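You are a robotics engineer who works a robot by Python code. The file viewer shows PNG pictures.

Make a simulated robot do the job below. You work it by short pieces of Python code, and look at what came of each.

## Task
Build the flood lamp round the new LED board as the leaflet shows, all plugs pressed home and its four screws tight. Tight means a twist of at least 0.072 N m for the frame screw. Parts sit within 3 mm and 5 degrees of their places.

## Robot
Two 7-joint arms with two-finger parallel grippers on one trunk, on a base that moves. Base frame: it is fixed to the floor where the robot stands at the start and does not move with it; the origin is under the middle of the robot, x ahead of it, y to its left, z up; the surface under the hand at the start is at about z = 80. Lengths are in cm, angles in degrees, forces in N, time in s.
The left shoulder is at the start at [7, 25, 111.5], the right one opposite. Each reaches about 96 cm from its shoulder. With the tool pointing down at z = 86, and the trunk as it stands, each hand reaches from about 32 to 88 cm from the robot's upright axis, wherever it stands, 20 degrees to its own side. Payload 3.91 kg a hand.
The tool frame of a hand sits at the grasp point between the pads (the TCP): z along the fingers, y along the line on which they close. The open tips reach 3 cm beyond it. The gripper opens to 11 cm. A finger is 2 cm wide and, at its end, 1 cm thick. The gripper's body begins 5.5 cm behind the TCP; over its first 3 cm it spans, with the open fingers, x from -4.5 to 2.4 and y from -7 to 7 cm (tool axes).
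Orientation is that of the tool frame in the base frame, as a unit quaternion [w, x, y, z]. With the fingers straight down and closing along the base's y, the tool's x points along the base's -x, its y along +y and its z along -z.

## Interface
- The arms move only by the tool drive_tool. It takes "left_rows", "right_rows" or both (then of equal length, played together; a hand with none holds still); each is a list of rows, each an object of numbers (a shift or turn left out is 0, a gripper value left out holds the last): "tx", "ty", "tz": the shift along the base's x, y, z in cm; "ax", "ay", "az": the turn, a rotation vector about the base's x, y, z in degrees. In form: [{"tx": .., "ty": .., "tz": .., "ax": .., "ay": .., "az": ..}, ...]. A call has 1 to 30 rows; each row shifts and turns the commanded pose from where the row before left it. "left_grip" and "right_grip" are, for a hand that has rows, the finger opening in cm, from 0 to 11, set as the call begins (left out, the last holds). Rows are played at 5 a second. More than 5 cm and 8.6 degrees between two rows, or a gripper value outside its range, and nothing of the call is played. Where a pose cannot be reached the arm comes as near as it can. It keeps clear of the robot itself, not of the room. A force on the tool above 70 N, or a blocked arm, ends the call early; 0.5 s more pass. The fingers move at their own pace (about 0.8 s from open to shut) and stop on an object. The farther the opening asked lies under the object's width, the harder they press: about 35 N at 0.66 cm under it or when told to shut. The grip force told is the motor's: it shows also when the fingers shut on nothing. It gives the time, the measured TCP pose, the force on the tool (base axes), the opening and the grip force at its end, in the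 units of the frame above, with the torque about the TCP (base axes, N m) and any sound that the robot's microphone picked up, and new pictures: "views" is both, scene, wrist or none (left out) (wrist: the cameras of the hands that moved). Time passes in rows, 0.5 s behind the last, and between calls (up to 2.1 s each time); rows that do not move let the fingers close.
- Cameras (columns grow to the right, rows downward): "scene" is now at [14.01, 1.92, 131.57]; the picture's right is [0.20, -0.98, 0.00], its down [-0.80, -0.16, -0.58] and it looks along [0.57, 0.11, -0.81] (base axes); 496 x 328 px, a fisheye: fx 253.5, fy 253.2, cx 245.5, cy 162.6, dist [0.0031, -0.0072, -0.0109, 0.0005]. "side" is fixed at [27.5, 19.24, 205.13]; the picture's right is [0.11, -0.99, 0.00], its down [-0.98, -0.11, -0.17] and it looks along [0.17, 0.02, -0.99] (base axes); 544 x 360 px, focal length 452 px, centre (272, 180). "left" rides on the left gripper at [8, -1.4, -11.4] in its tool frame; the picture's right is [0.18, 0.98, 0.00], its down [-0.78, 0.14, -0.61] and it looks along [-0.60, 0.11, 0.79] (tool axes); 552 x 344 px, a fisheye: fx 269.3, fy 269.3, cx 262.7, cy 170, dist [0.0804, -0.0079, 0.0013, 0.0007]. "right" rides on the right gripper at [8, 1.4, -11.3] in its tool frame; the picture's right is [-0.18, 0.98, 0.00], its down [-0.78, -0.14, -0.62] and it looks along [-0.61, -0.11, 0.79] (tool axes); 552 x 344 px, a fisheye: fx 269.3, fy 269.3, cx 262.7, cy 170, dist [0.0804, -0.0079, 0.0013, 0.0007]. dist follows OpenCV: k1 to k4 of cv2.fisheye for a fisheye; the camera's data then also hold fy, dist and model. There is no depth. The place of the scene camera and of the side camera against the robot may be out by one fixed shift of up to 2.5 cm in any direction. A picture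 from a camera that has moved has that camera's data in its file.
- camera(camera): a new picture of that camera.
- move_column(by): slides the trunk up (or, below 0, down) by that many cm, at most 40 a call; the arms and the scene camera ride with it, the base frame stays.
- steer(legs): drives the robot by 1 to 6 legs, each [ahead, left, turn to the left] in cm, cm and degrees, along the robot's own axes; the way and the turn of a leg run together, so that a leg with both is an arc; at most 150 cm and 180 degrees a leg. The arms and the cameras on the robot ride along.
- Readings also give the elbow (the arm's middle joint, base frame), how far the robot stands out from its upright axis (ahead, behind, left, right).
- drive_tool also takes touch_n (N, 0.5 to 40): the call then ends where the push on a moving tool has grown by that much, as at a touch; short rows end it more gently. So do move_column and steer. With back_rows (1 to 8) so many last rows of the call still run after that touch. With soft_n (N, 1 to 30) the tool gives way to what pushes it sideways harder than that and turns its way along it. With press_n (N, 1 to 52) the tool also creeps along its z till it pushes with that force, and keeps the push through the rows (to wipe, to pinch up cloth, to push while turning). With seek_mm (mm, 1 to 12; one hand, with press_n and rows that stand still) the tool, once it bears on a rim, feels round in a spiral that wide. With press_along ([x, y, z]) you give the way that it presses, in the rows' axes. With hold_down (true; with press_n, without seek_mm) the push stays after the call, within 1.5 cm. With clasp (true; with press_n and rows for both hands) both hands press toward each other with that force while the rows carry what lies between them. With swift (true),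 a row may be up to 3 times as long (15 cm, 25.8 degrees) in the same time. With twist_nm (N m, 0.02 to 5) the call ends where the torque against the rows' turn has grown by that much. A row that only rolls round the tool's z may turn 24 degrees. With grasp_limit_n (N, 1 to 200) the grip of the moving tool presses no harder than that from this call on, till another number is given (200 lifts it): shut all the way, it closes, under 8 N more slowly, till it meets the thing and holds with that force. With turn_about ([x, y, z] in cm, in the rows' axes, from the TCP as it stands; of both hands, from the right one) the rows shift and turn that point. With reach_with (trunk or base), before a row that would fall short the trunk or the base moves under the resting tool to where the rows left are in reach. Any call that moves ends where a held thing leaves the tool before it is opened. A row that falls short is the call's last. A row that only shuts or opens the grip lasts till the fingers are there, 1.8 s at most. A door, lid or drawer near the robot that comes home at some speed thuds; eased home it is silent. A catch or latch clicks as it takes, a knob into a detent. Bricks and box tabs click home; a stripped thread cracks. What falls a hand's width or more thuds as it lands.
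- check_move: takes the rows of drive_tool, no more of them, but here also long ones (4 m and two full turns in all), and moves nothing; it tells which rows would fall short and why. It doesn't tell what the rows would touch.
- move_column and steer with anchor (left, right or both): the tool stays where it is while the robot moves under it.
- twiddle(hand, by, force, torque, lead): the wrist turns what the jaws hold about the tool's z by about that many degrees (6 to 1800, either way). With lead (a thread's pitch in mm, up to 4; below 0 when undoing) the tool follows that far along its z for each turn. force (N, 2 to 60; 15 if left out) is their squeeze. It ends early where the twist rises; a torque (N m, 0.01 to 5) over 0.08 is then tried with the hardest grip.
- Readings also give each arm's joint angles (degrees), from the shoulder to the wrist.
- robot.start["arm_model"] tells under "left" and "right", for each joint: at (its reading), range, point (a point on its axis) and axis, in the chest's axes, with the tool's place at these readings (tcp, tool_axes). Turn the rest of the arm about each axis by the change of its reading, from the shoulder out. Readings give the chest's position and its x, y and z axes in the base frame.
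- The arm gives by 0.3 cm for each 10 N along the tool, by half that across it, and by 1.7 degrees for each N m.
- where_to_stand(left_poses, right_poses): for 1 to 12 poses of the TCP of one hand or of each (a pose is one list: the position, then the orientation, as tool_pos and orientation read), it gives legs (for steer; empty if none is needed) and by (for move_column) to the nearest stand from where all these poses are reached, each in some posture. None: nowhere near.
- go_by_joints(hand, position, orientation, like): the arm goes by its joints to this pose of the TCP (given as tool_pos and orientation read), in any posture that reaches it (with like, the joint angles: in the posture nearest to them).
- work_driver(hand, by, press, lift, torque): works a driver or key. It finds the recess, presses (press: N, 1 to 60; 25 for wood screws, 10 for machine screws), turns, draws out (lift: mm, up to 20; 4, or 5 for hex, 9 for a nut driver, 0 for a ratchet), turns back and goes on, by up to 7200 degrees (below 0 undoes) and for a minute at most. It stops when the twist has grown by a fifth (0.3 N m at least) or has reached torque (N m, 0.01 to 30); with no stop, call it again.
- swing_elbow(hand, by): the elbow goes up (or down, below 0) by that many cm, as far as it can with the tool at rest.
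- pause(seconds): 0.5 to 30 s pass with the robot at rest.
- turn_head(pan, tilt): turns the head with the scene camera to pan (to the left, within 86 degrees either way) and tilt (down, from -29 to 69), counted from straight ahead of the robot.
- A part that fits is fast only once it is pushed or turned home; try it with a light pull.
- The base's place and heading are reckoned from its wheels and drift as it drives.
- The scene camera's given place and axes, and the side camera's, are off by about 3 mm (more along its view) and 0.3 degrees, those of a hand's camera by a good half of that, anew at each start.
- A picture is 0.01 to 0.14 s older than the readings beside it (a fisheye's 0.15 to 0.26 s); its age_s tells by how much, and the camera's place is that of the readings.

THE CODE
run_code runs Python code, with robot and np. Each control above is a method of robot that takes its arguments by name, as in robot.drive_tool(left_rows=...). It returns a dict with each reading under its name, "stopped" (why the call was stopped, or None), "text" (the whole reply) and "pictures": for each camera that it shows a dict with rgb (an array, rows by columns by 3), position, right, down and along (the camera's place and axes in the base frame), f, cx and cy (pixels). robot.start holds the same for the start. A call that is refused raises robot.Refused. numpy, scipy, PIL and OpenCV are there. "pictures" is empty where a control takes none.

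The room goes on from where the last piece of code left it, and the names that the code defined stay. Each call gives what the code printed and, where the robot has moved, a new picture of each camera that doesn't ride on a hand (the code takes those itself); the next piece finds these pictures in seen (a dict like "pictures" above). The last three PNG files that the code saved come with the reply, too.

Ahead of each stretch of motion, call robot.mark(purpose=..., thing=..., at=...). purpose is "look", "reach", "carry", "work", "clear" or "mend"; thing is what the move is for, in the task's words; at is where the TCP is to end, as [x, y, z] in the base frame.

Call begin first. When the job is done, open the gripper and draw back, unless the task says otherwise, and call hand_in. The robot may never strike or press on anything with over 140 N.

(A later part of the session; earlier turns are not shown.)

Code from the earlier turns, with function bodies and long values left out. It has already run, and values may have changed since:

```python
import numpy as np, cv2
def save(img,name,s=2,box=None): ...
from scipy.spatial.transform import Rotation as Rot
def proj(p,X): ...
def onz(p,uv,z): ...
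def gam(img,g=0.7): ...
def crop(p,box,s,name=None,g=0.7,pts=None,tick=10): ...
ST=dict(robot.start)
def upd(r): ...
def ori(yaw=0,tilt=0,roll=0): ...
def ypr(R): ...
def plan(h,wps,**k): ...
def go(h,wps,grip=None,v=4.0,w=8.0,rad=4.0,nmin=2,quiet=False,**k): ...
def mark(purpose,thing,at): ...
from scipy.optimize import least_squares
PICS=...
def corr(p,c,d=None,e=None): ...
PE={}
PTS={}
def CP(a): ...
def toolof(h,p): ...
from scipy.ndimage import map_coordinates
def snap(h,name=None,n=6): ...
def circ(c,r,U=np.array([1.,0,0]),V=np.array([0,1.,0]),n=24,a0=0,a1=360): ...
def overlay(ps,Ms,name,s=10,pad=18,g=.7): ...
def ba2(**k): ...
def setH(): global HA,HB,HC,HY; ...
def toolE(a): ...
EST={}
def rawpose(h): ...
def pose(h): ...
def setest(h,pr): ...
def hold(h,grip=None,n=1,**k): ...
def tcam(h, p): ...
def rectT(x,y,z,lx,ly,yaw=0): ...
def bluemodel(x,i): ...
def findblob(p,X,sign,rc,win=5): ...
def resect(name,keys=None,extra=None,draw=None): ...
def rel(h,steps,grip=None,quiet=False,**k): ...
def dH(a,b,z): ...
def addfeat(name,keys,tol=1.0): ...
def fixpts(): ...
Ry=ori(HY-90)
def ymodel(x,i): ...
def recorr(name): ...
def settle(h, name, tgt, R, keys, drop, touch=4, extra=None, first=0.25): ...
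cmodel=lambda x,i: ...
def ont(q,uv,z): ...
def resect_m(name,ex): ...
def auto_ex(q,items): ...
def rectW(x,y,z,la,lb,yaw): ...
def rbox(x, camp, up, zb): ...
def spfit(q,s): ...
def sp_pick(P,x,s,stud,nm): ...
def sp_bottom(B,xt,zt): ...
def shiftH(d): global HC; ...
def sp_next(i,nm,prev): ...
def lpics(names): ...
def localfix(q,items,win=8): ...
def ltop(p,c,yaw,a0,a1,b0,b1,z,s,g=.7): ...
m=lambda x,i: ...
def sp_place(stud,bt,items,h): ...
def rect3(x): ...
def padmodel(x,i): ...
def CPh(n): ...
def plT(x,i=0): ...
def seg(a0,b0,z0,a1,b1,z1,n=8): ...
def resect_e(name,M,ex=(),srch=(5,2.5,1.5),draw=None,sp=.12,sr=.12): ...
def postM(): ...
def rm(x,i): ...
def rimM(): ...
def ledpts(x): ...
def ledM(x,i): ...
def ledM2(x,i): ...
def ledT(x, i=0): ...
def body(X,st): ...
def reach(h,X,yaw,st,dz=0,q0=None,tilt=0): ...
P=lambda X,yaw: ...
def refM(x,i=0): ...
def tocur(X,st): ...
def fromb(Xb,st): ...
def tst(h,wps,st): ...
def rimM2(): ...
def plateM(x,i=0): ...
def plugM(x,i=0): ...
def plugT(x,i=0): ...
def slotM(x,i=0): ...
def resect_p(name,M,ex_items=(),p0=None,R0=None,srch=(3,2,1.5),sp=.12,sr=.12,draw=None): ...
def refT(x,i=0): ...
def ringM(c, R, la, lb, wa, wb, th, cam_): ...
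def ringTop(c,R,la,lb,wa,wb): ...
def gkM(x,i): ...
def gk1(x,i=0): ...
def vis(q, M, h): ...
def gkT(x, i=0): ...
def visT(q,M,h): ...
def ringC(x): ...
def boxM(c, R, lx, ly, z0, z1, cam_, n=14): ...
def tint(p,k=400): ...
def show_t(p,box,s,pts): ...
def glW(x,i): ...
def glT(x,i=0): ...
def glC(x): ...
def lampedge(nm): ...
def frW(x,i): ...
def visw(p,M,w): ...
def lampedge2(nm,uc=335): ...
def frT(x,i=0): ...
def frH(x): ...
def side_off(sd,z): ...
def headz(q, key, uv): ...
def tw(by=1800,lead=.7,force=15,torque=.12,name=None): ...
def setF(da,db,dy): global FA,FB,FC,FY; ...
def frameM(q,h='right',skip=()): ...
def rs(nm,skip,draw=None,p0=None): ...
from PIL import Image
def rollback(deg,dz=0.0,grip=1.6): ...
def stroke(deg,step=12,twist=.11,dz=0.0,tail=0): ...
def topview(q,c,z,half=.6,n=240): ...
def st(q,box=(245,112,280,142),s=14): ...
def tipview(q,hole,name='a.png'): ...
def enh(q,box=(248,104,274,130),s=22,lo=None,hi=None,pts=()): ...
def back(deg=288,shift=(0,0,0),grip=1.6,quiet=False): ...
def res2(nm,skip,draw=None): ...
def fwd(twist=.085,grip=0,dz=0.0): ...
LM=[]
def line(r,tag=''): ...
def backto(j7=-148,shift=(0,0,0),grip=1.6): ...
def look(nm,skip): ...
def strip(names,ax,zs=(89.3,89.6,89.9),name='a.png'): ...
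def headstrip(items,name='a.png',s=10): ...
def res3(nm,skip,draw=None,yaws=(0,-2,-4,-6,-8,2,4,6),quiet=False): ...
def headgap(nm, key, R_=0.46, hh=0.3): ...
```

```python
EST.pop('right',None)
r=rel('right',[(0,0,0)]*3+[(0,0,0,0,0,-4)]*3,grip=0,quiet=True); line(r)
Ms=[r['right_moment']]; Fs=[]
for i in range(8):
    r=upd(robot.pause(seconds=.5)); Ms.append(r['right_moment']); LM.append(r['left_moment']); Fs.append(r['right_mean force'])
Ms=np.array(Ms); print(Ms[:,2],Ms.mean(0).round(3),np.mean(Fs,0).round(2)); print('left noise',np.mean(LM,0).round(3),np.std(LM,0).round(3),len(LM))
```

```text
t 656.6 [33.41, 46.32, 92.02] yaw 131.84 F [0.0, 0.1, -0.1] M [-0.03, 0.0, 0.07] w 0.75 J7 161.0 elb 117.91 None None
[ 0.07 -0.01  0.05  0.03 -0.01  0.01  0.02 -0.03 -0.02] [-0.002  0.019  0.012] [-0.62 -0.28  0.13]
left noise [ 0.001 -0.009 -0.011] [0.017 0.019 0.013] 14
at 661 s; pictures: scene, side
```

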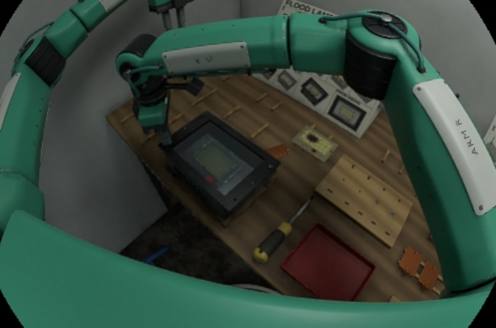

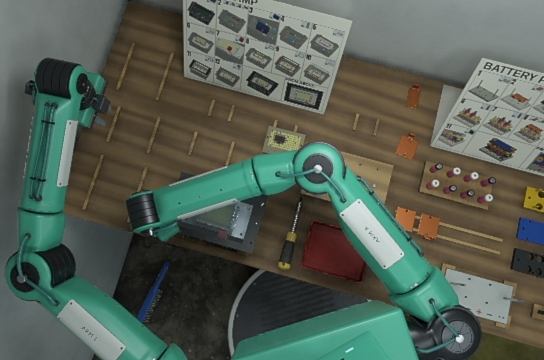

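```python
print([(k,v[1]) for k,v in PICS.items()][:400])
import os; print(os.getcwd(), sorted(os.listdir('.'))[:100])
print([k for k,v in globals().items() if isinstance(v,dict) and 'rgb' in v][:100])
```

```text
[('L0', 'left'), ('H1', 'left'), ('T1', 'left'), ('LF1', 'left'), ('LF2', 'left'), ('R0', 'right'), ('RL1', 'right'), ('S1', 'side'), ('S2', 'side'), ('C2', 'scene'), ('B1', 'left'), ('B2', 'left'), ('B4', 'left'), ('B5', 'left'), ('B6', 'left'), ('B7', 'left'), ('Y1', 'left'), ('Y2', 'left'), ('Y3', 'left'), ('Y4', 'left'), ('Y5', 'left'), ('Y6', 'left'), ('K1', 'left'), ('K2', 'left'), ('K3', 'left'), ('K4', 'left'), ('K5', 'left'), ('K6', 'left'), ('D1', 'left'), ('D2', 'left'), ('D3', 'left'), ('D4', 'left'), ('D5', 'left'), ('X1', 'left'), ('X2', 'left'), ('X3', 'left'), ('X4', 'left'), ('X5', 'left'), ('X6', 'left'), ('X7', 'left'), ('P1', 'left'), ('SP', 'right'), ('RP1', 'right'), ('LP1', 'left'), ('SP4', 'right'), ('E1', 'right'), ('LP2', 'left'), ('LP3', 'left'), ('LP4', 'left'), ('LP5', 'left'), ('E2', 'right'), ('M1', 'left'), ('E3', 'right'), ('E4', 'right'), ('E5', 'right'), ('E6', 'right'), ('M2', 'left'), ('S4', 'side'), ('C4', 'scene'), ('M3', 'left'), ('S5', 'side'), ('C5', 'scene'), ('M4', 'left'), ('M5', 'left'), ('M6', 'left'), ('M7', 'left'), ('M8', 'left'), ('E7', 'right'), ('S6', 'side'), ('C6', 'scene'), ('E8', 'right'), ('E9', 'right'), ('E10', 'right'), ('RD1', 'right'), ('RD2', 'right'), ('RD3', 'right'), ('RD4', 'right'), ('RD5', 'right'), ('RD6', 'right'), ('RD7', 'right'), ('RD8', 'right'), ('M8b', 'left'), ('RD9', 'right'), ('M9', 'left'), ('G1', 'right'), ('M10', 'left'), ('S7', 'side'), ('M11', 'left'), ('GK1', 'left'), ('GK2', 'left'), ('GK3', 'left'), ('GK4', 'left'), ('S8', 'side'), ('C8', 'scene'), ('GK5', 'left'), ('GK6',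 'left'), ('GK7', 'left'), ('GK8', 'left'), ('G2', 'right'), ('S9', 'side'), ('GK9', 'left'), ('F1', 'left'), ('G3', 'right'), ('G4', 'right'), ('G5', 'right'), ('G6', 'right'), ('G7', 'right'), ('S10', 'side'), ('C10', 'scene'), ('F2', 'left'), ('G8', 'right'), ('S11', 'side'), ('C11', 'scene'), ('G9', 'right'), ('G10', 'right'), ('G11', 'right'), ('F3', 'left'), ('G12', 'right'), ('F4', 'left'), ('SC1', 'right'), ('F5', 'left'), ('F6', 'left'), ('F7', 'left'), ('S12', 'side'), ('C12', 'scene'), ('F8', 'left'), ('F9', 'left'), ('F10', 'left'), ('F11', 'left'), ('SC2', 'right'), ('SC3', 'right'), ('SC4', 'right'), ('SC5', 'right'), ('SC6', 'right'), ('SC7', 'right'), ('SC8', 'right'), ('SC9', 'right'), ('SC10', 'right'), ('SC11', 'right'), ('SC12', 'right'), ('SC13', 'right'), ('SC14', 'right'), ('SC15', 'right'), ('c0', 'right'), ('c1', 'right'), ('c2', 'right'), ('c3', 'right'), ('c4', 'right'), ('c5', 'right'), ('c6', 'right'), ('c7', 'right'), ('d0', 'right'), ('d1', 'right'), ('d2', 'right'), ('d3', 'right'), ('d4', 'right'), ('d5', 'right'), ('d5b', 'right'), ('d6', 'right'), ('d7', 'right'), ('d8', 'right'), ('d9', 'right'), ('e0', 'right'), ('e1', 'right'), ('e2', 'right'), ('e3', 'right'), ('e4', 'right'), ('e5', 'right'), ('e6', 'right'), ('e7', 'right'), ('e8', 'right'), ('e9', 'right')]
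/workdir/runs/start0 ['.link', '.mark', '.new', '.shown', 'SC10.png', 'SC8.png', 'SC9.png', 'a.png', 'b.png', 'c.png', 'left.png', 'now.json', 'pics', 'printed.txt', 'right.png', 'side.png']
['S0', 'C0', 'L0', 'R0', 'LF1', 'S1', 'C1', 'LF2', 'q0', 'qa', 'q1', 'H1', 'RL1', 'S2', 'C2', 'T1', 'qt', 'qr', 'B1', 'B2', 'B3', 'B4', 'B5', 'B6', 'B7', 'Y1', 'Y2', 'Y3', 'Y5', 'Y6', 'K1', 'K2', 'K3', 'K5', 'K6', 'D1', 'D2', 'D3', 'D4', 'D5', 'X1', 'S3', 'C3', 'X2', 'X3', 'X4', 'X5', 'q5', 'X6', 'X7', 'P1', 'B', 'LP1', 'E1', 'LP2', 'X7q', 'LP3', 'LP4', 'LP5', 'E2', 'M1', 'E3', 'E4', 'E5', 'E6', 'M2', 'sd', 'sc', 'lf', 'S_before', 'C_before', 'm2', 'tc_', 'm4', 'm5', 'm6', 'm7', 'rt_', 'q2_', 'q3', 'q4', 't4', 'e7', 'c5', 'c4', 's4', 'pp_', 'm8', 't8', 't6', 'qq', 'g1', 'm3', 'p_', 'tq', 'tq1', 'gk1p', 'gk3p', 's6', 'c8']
at 661 s; pictures: none, as the robot has not moved
```

```python
ims=[Image.fromarray(PICS[k][0]['rgb'].astype(np.uint8)) for k in ('LF1','LF2','RL1','T1')]
W=Image.new('RGB',(1104,688))
for i,im in enumerate(ims): W.paste(im,((i%2)*552,(i//2)*344))
W.save('a.png')
save(gam(PICS['LF2'][0]['rgb'],.8),'b.png',s=2.6)
```

```text
at 661 s; pictures: a.png, b.png
```

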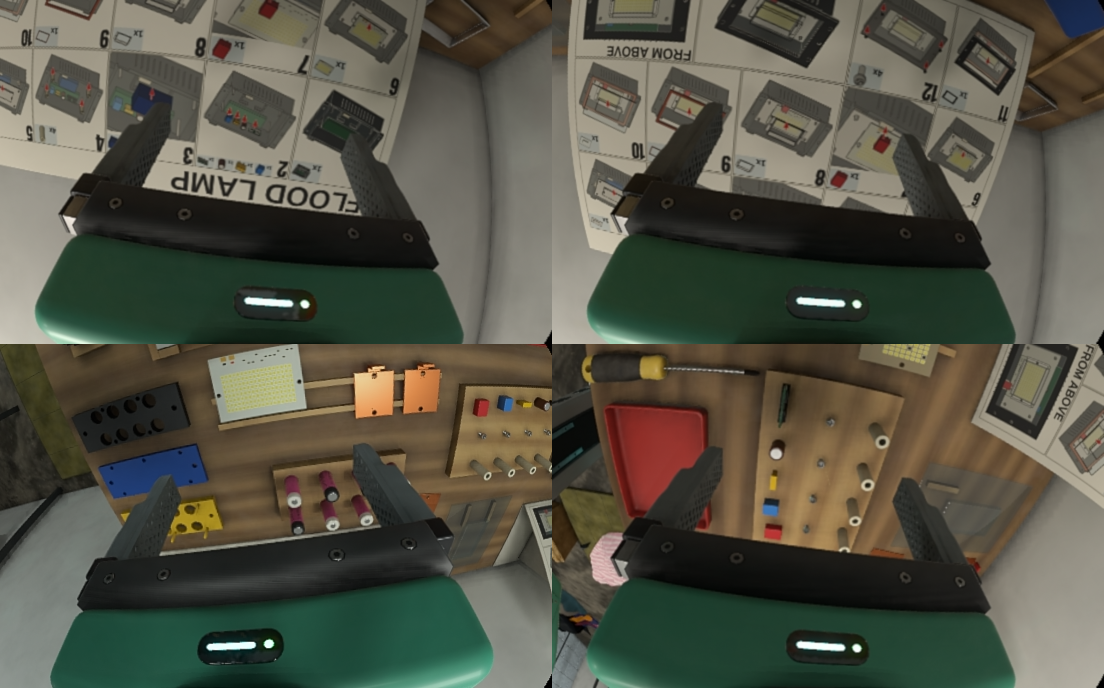

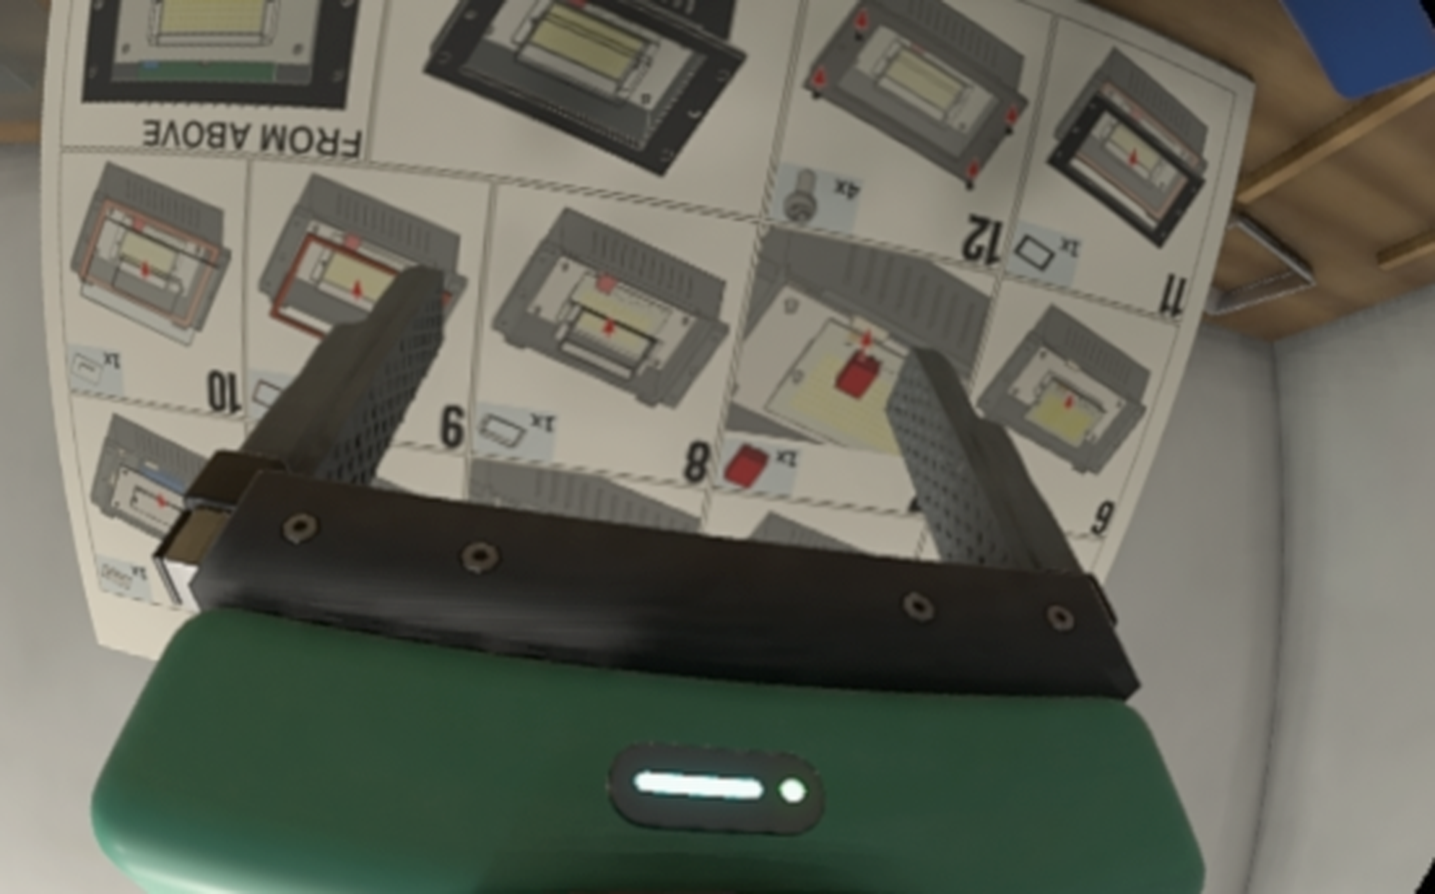

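```python
EST.pop('right',None)
p,R=pose('right')
mark('clear','second frame screw',p+[0,0,3])
r=hold('right',2.2,n=1)
sc=np.array([50.25,-1.5]); tgt=np.r_[sc,87.9]
mark('reach','third frame screw on the tray',np.r_[sc,85.25])
d=tgt-p; d[2]=0
wps=[(p+[0,0,3.0],ori(140)),(p+d*.35+[0,0,4],ori(185)),(p+d*.7+[0,0,3],ori(230)),(tgt+[0,0,2.0],Ry),(tgt,Ry)]
rows=plan('right',wps,v=4.0,w=8.2,rad=3.0,nmin=2); c=robot.check_move(right_rows=rows)['text']; print(len(rows),c); assert 'every row' in c
r=go('right',wps,v=4.0,w=8.2,rad=3.0)
q=snap('right','f0',n=4); q=snap('right','f0',n=8)
uv=proj(q,np.r_[sc,82.66]); print(uv)
crop(q,(int(uv[0])-35,int(uv[1])-30,int(uv[0])+35,int(uv[1])+30),12,name='a.png',g=.6,pts=[uv])
```

```text
right [33.46, 46.32, 92.01] ypr [131.59  -0.31  -0.14] F [0.4, 0.4, 0.0] M [0.01, 0.0, -0.01] w 2.25 g 0.1 J [99.1, -19.1, -101.4, 72.6, -77.9, 79.2, 160.9] elb [45.02, 11.56, 117.8]
 t 661.2 stopped None ["right joints allow a turn about the tool's z of: [10.0, -330.0]"]
19 every row is in reach
right [50.13, -1.68, 87.72] ypr [-9.924e+01  3.200e-01  3.000e-02] F [0.2, 0.4, 0.3] M [0.02, 0.01, -0.01] w 2.25 g 0.0 J [95.4, 58.7, -103.4, 130.3, -93.8, 81.7, 13.7] elb [50.3, -38.48, 112.51]
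 t 665.5 stopped None ["right joints allow a turn about the tool's z of: [160.0, -180.0]"]
[262.38751975 109.59396589]
at 665 s; pictures: scene, side, a.png
```

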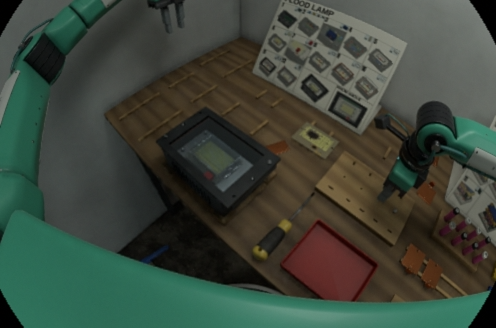

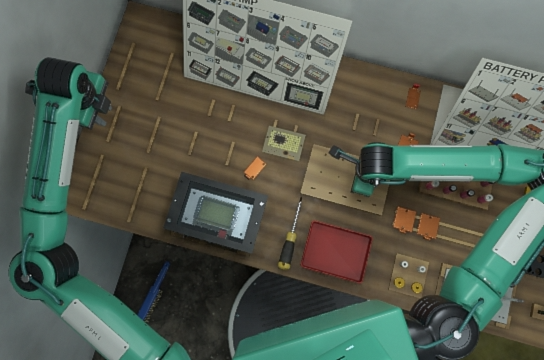

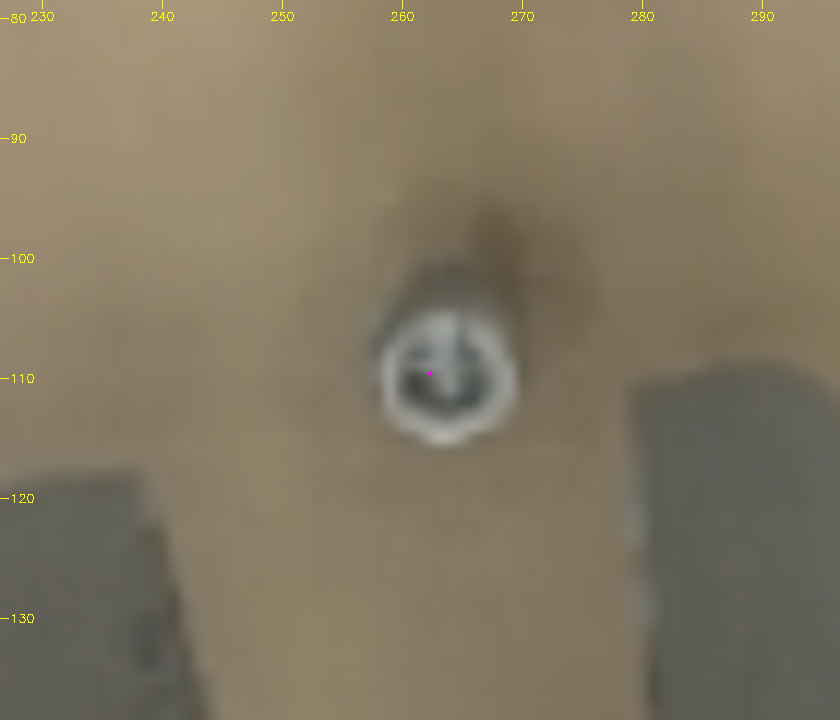

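```python
q=CP('f0'); c=onz(q,np.array([263.8,110.0]),82.66); print(c)
tgt=np.r_[c[:2],85.25]+dH(.07,-.1,0)
r=go('right',[(tgt,Ry)],v=1.0)
q=snap('right','f1',n=4); q=snap('right','f1',n=8)
crop(q,(235,103,290,150),14,name='a.png',g=.6,pts=[(261.4,131)])
```

```text
[50.33009906 -1.56059634 82.66      ]
right [50.48, -1.65, 85.35] ypr [-9.892e+01 -6.000e-02 -2.500e-01] F [0.1, -0.2, 0.1] M [0.0, 0.01, 0.02] w 2.25 g 0.0 J [92.5, 58.6, -104.6, 129.2, -96.9, 79.3, 12.8] elb [50.65, -38.28, 111.3]
 t 667.1 stopped None ["right joints allow a turn about the tool's z of: [160.0, -180.0]"]
at 667 s; pictures: scene, side, a.png
```

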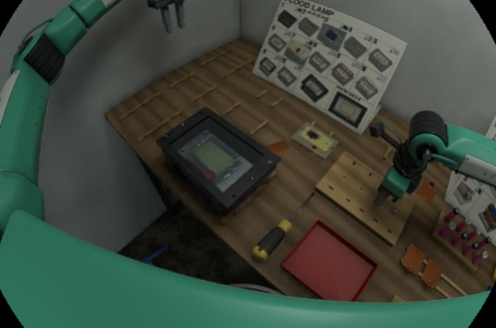

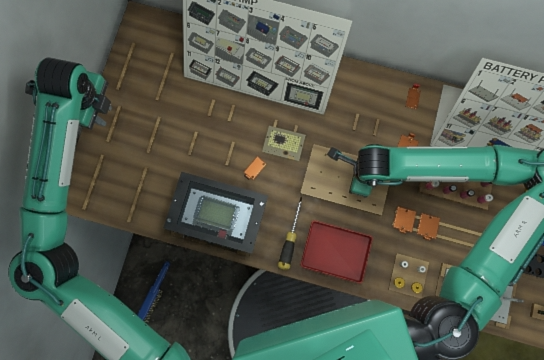

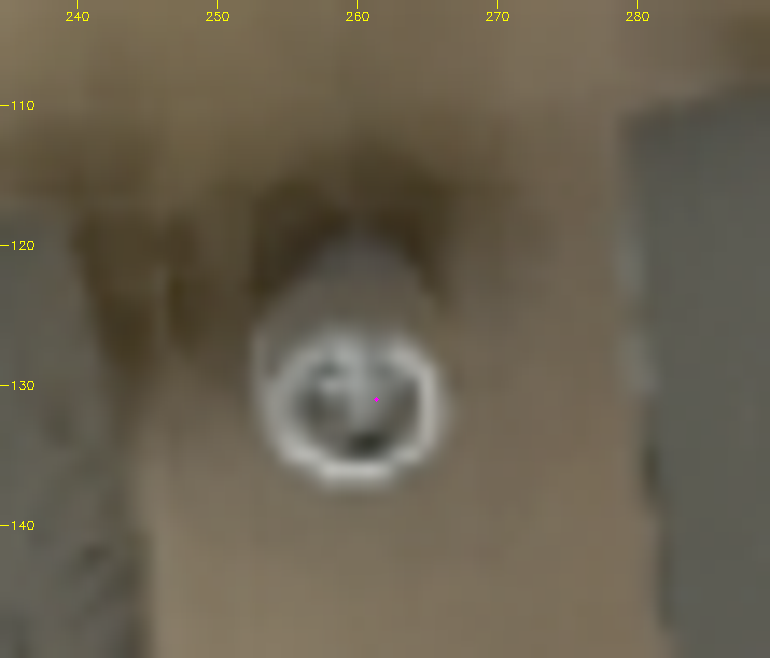

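```python
r=rel('right',[(0,0,0)]*3,grip=0,quiet=True); line(r)
snap('right',n=2); qa=snap('right','f2',n=10)
mark('look','grip on the third frame screw',np.array(r['right_tool_pos']))
r=rel('right',[(0,0,-.2)]*4+[(0,0,0)]*2,quiet=True); line(r); print(r.get('right_mean force'))
snap('right',n=2); qb=snap('right','f3',n=10)
Image.fromarray(np.hstack([crop(q,(242,110,282,150),14,g=.6,pts=[(261.4,131)]) for q in(qa,qb)])).save('a.png')
```

```text
t 668.4 [50.43, -1.64, 85.4] yaw -98.76 F [-1.1, -0.2, -0.6] M [0.01, -0.04, 0.0] w 0.8 J7 13.0 elb 111.51 None None
 t 669.7 [50.34, -1.54, 85.25] yaw -98.92 F [-1.6, -3.4, 20.5] M [-0.12, 0.1, 0.04] w 0.8 J7 12.8 elb 111.21 None None
[-1.41, -4.02, 19.85]
at 670 s; pictures: scene, side, a.png
```

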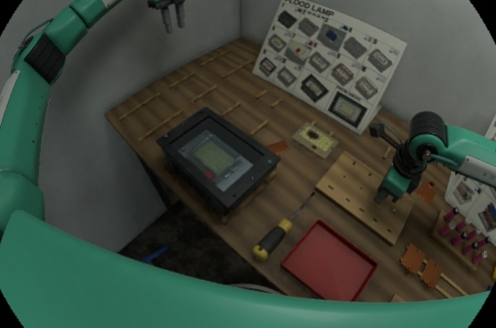

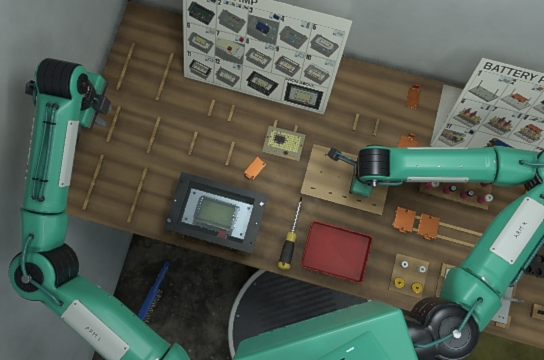

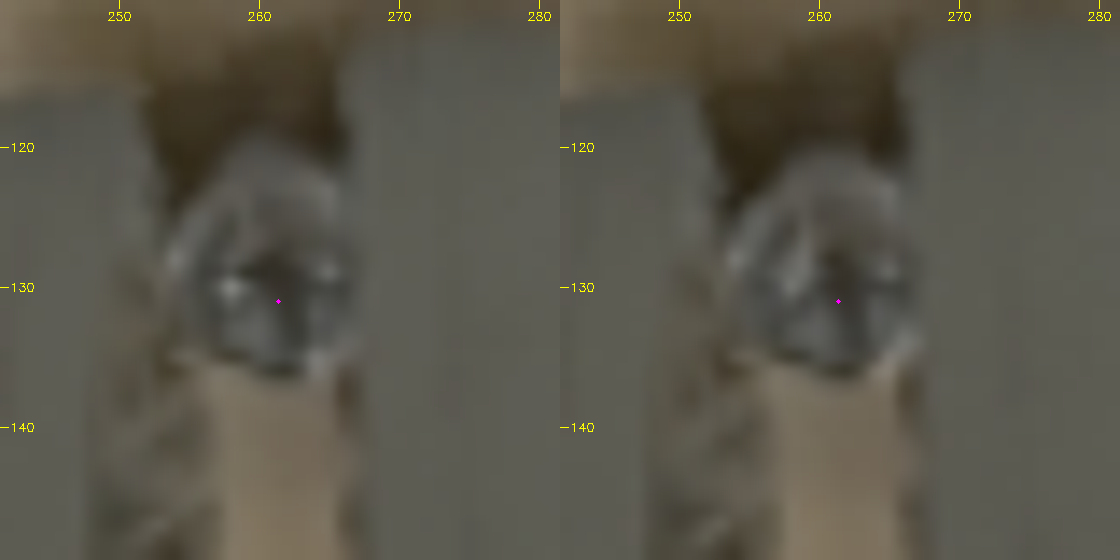

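```python
mark('carry','third frame screw to the far left hole',np.r_[PTS['fLF'][:2],92.5])
r=rel('right',[(0,0,.8),(0,0,1.2),(0,0,1.2),(0,0,.6)],quiet=True); line(r)
snap('right',n=2); q=snap('right','f4',n=10)
Image.fromarray(np.hstack([crop(CP(n),(248,110,276,146),14,g=.7,pts=[(261.4,131)]) for n in('SC4','d3','f4')])).save('a.png')
```

```text
t 670.8 [50.35, -1.36, 88.44] yaw -98.92 F [0.1, 0.0, -0.2] M [-0.02, 0.01, 0.01] w 0.8 J7 12.7 elb 112.59 None None
at 671 s; pictures: scene, side, a.png
```

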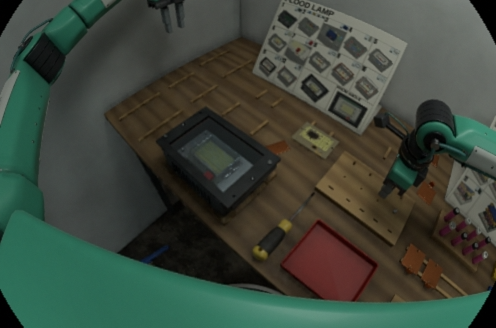

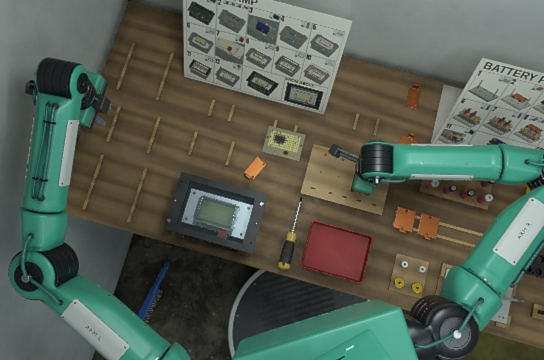

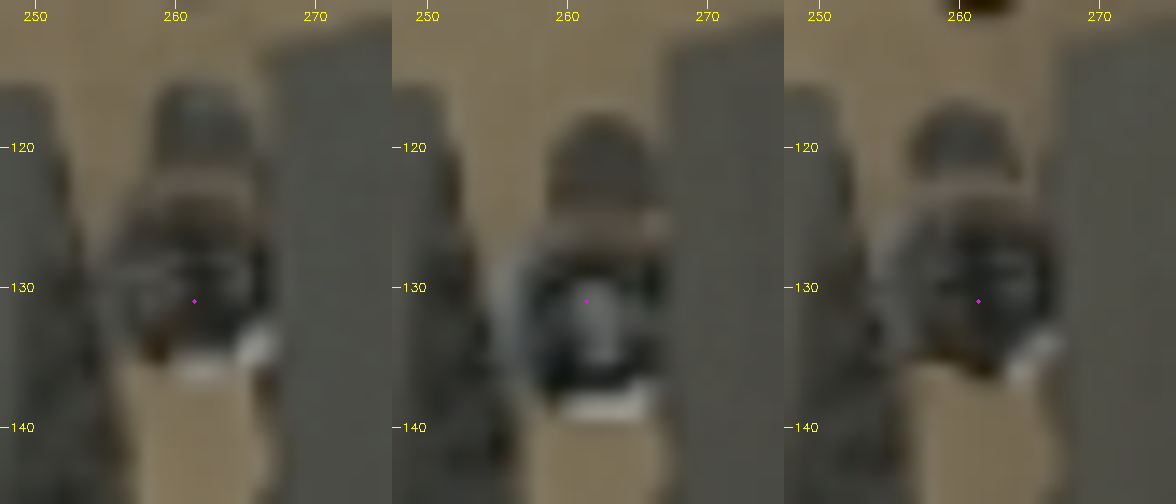

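```python
q=CP('f4'); q['tool']=toolof('right',PICS['f4'][0]); tq=tcam('right',q)
TIP=ont(tq,(260.2,119.7),4.47); print(TIP)
R2=ori(81); EST.pop('right',None)
p,R=pose('right')
hole=PTS['fLF']+[0,.04,0]
tgt=np.r_[(hole-R2.apply(TIP))[:2]+[.12,-.08],94.45]
d=tgt-p; d[2]=0; u=d/np.linalg.norm(d); L=np.linalg.norm(d)
wps=[(p+u*8+[0,0,96.5-p[2]],ori(-60)),(p+u*L*.55+[0,0,97-p[2]],ori(10)),(tgt-u*4+[0,0,2.2],ori(70)),(tgt,R2)]
rows=plan('right',wps,v=4.0,w=8.2,rad=3.0,nmin=2); print(len(rows))
c=robot.check_move(right_rows=rows+[dict(tz=-2.4),dict(az=-144),dict(az=-144)])['text']; print(c)
assert 'every row' in c
r=go('right',wps,v=4.0,w=8.2,rad=3.0)
snap('right',n=2); snap('right','f5',n=14)
q=res3('f5',('fLN','fRF','fLF'),draw='b.png'); setest('right',q['tool'])
tip=tipview(q,hole)
```

```text
[-0.20592817 -0.19707732  4.47      ]
24
every row is in reach
right [43.48, 44.52, 94.36] ypr [80.92  0.21  0.42] F [-0.3, 0.6, 0.0] M [-0.03, 0.02, 0.01] w 0.8 g 35.3 J [93.6, -11.2, -90.5, 67.8, -86.3, 89.9, -159.0] elb [48.66, 7.38, 113.48]
 t 676.9 stopped None ["right joints allow a turn about the tool's z of: [330.0, -10.0]"]
f5 ok 69 / 80 x [-0.22  0.03  0.15  0.74 -0.01  0.4 ] tool [43.31 44.8  94.4 ] [81.28  0.87  0.44]
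tip [43.51 45.05 89.93] err [ 0.03 -0.13 -0.96] [81.28  0.87  0.44]
at 677 s; pictures: scene, side, b.png, a.png
```

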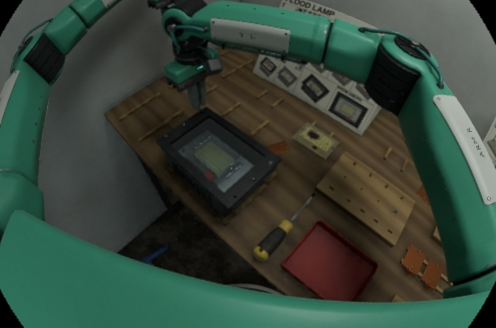

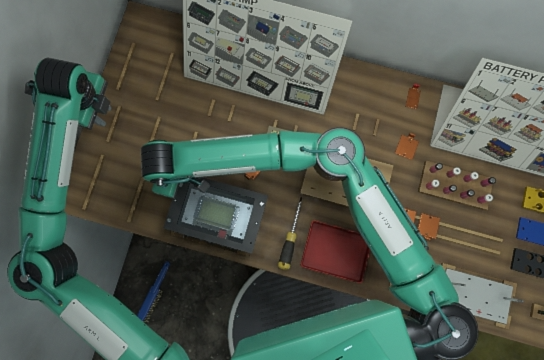

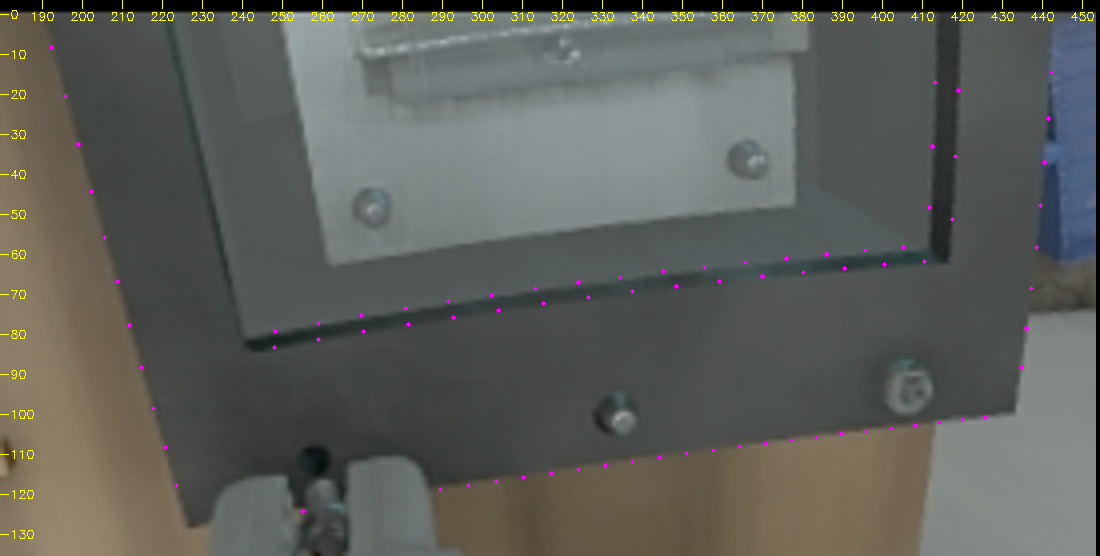

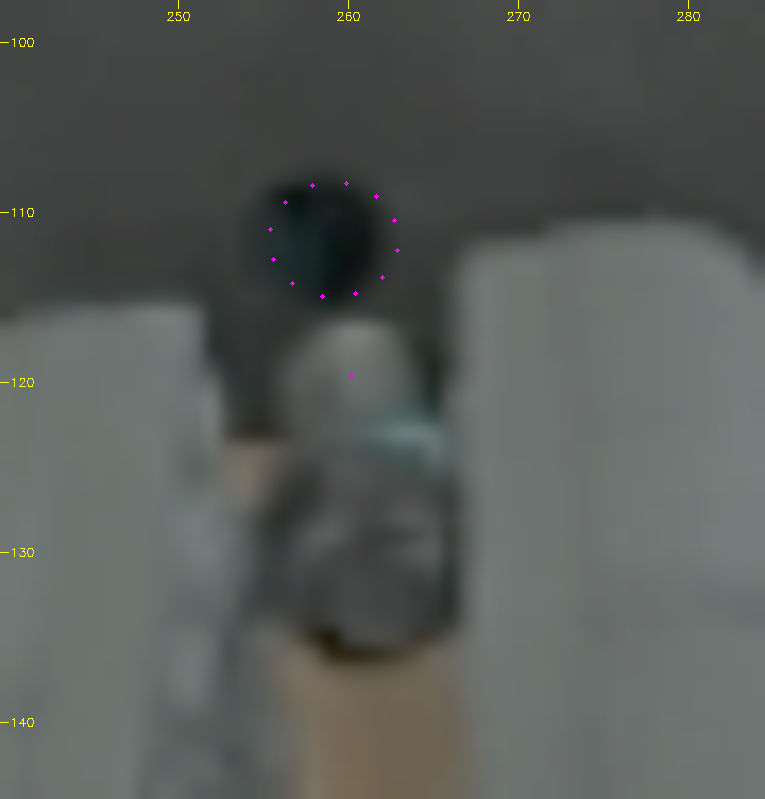

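```python
hole2=onz(q,np.array([258.1,111.7]),88.97); e=hole2-tip; print(hole2,e)
r=rel('right',[(e[0]*.6,e[1]*.6,-.4),(e[0]*.4,e[1]*.4,-.32),(0,0,0)],quiet=True); line(r)
snap('right',n=2); snap('right','f6',n=20)
q=res3('f6',('fLN','fRF','fLF')); setest('right',q['tool'])
tip=tipview(q,hole2,'b.png')
Image.fromarray(np.hstack([enh(CP('f5')),enh(q)])).save('a.png')
```

```text
[43.6116348  44.89355011 88.97      ] [ 0.09855161 -0.15187719 -0.96489018]
 t 677.7 [43.72, 44.36, 93.78] yaw 80.92 F [-0.9, 0.1, -0.7] M [-0.02, 0.02, -0.01] w 0.8 J7 -158.8 elb 113.24 None None
f6 ok 79 / 82 x [-0.24 -0.04  0.23  1.11 -0.04  0.34] tool [43.36 44.48 93.94] [81.26  1.2   0.42]
tip [43.57 44.75 89.47] err [ 0.04  0.15 -0.5 ] [81.26  1.2   0.42]
at 678 s; pictures: scene, side, b.png, a.png
```

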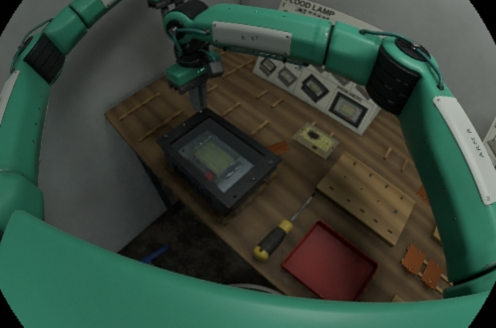

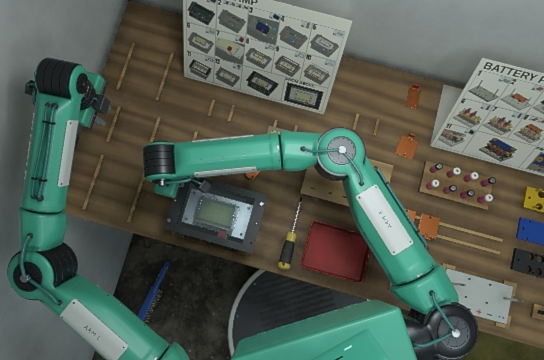

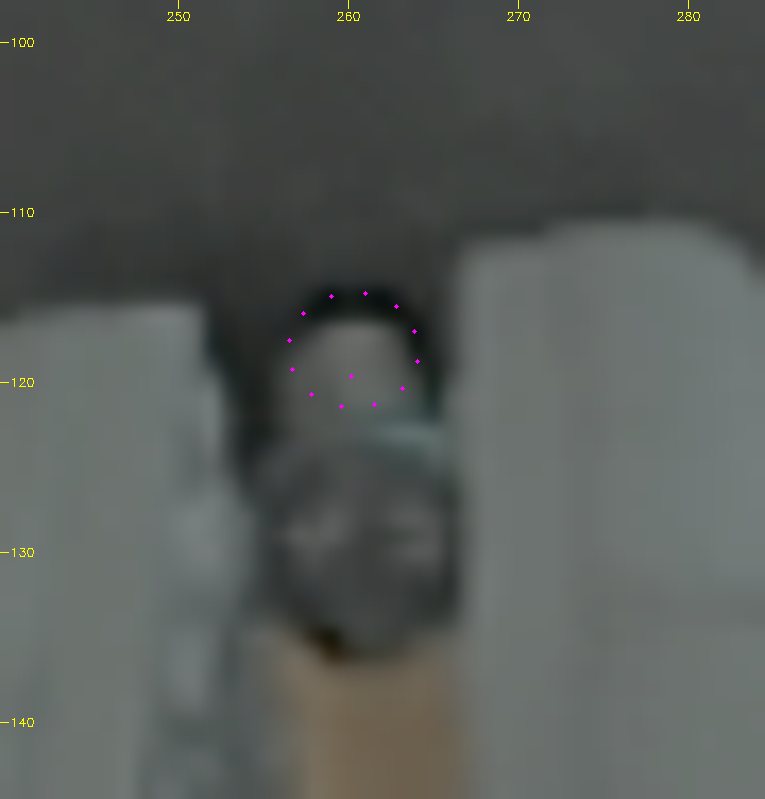

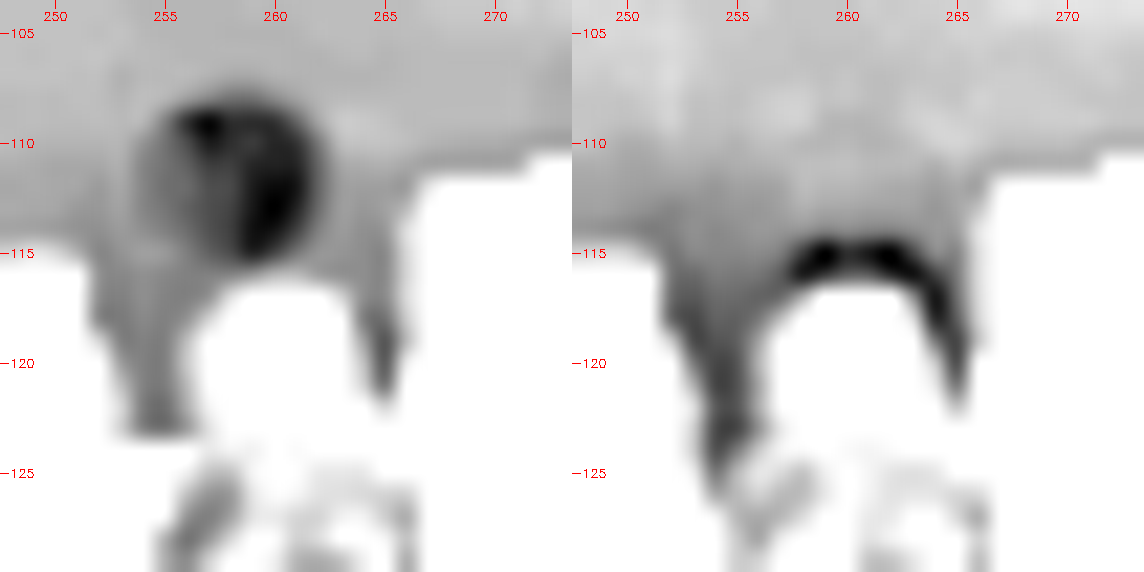

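```python
EST.pop('right',None)
r=rel('right',[(0,.07,-.15)]+[(0,0,-.18)]*8,touch_n=3.5,quiet=True); line(r)
snap('right',n=2); q=snap('right','f7',n=16)
Image.fromarray(np.hstack([crop(q,(245,105,281,141),16,g=.55),enh(q)[:572]][:1])).save('a.png')
Image.fromarray(enh(q)).save('b.png')
```

```text
t 679.9 [43.59, 44.46, 92.58] yaw 80.92 F [1.3, 2.6, 0.4] M [0.03, -0.04, 0.04] w 0.8 J7 -158.4 elb 112.68 stopped in row 8 (right hand): the force on the tool changed by as much as was asked; the commanded pose now lies on the row's line, as far along as the tool got None
at 680 s; pictures: scene, side, a.png, b.png
```

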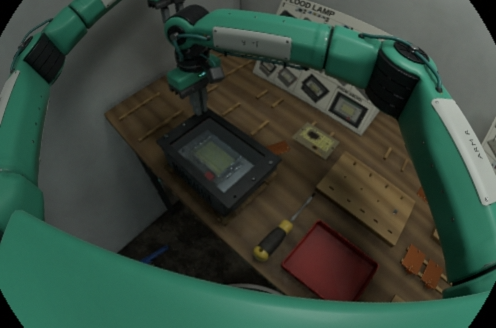

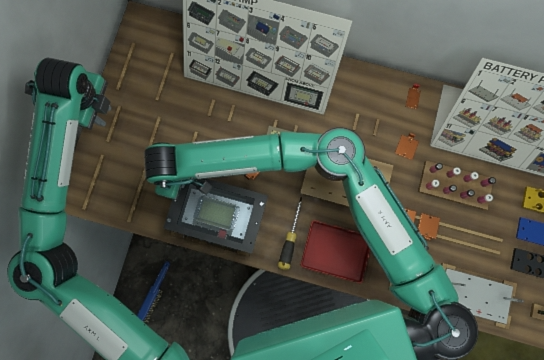

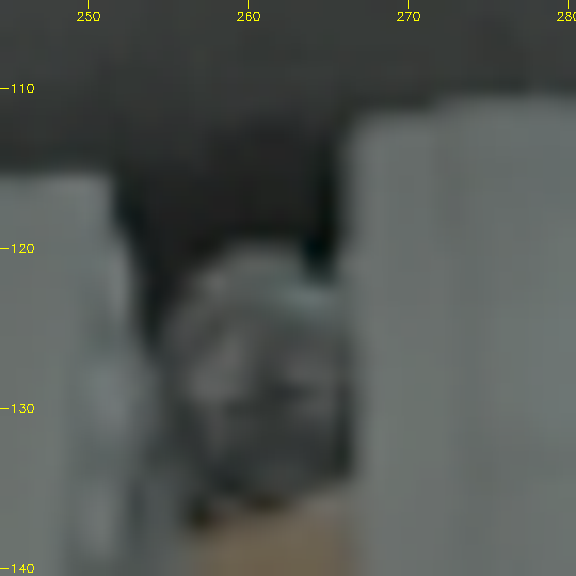

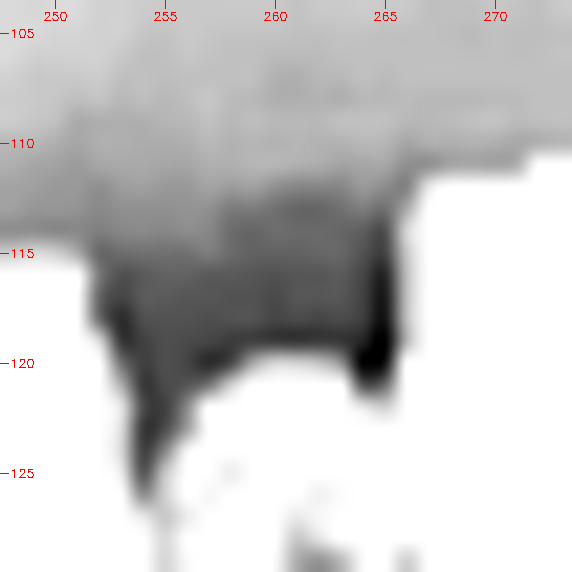

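```python
mark('work','third frame screw',np.r_[PTS['fLF'][:2],91.95])
r=rel('right',[(.12,.18,-.05)],grip=.45,quiet=True); line(r)
r=rel('right',[(0,0,0,0,0,-10)]+[(0,0,0,0,0,-16)]*18+[(0,0,0,0,0,-10)],press_n=4,quiet=True); line(r)
snap('right',n=2); q=snap('right','f8',n=12)
crop(q,(240,105,285,145),14,name='a.png',g=.55,pts=[(261.4,131)])
```

```text
t 680.6 [43.63, 44.48, 92.64] yaw 80.92 F [0.2, 0.5, 0.4] M [-0.01, -0.05, 0.0] w 0.82 J7 -159.2 elb 112.55 None None
 t 685.1 [43.75, 44.62, 92.26] yaw 132.61 F [-1.4, 1.2, 3.3] M [0.0, 0.07, 0.04] w 0.81 J7 148.6 elb 115.35 None None
at 685 s; pictures: scene, side, a.png
```

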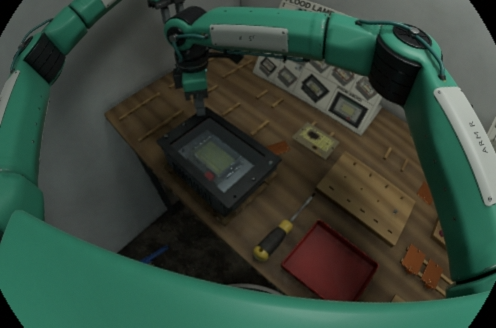

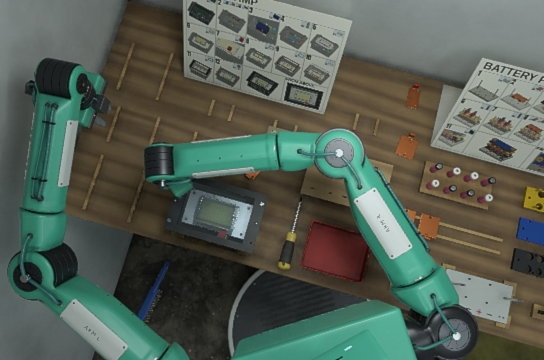

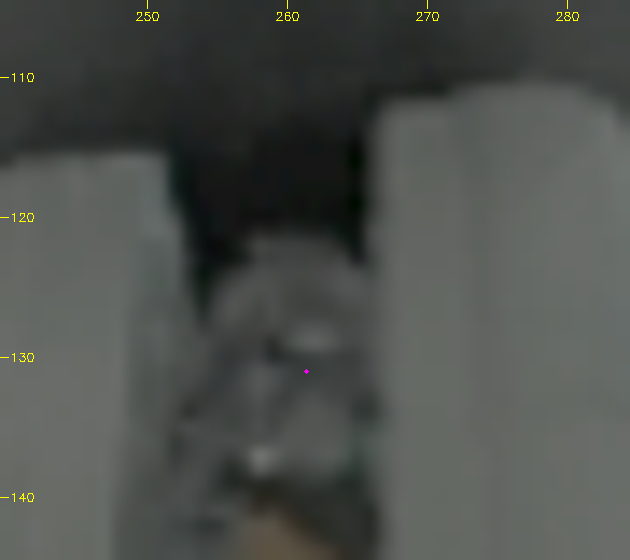

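```python
def headgap(nm,key,R_=.46,hh=.3):
    q=CP(nm); P=PTS[key]; img=q['rgb'].astype(float).mean(2)
    from scipy.spatial import ConvexHull
    uv0=proj(q,np.r_[circ(P,R_,n=48)[:,:3],circ(P+[0,0,hh],R_*.95,n=48)[:,:3]]); uv0=uv0[ConvexHull(uv0).vertices]
    nn=uv0-uv0.mean(0); nn/=np.linalg.norm(nn,axis=1)[:,None]
    c0=proj(q,P+[0,0,.15]); best=[]
    for dz in np.arange(-.3,.9,.01):
        for dy in np.arange(-.3,.31,.02):
            uv=uv0+proj(q,P+[0,0,.15+dz]+dy*q['right'])-c0
            a=map_coordinates(img,(uv-.8*nn).T[::-1],order=1); b=map_coordinates(img,(uv+.8*nn).T[::-1],order=1)
            best.append((np.mean(np.tanh(np.clip((a-b)/(a+b),-.1,2)/.4)),dz,dy))
    return np.round(max(best),3)
def backto(j7=-158,shift=(0,0,0),grip=1.6):
    deg=ST['right_joint angles'][6]-j7; n=int(np.ceil((deg-14)/24)); a=(deg-14)/n; s=np.array(shift,float)/n
    return rel('right',[(0,0,0)]+[(s[0],s[1],s[2],0,0,a)]*n+[(0,0,0,0,0,11),(0,0,0,0,0,3)],grip=grip,quiet=True)
def look(nm,key,skip):
    snap('right',n=2); snap('right',nm,n=12); q=res3(nm,skip); EST.pop('right',None); print('   gap',headgap(nm,key)); return q
for nm in('e2','e5','e6','e7','e8','e9'): print(nm,headgap(nm,'fLN'))
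for nm in('c1','c5'): print(nm,headgap(nm,'fRF'))
SK=('fLN','fRF','fLF')
r=backto(); line(r,'back'); q=look('f9','fLF',SK)
headstrip([('f9','fLF')],s=16)
```

```text
e2 [0.835 0.33  0.04 ]
e5 [0.884 0.21  0.06 ]
e6 [0.851 0.24  0.04 ]
e7 [0.863 0.17  0.06 ]
e8 [ 0.857  0.14  -0.1  ]
e9 [ 0.875  0.24  -0.04 ]
c1 [0.812 0.03  0.06 ]
c5 [ 0.788 -0.03  -0.12 ]
back t 688.9 [43.87, 44.54, 92.18] yaw 79.54 F [0.7, 0.2, -0.1] M [0.02, -0.02, -0.05] w 1.61 J7 -157.8 elb 112.21 None None
f9 ok 77 / 77 x [-0.13 -0.05  0.01  1.45 -0.11 -2.25] tool [43.51 44.67 92.32] [77.24  1.25  0.44]
   gap [0.705 0.39  0.04 ]
at 689 s; pictures: scene, side, a.png
```

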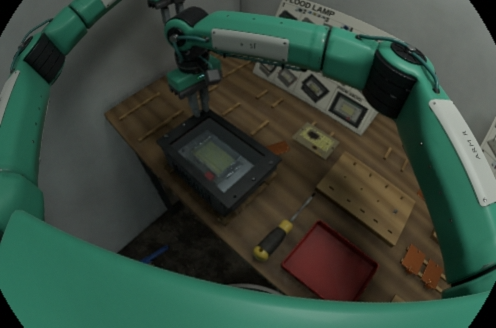

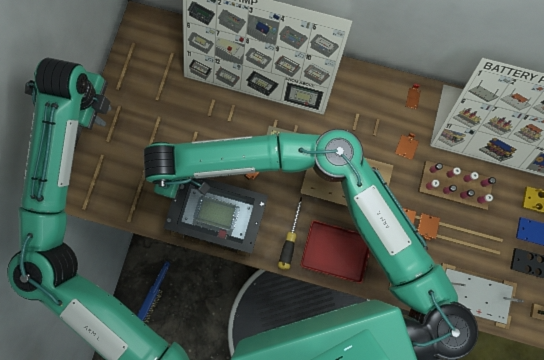

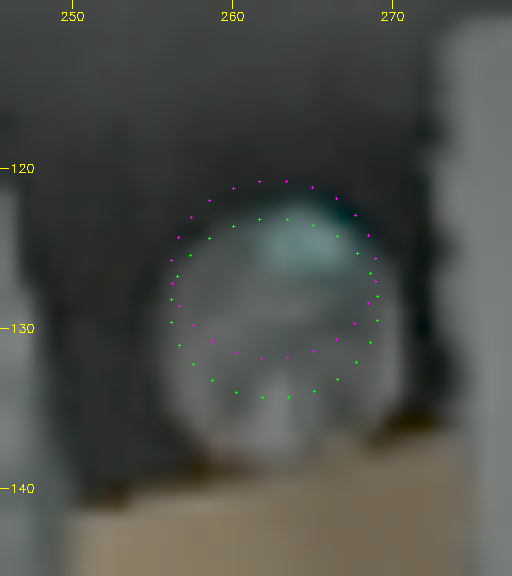

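```python
q=CP('f9'); q['tool']=toolE('f9'); M=frameM(q,skip=SK)
overlay([q],[M[:,:3]],'a.png',s=4,pad=25,g=.6)
sd=snap('side',n=16); print(side_off(sd,88.97))
sc_=snap('scene',n=16)
a=crop(sc_,(145,95,295,230),7,g=.6); Image.fromarray(a).save('b.png')
```

```text
{'holeRN': array([0.17, 0.02])}
at 689 s; pictures: a.png, b.png
```

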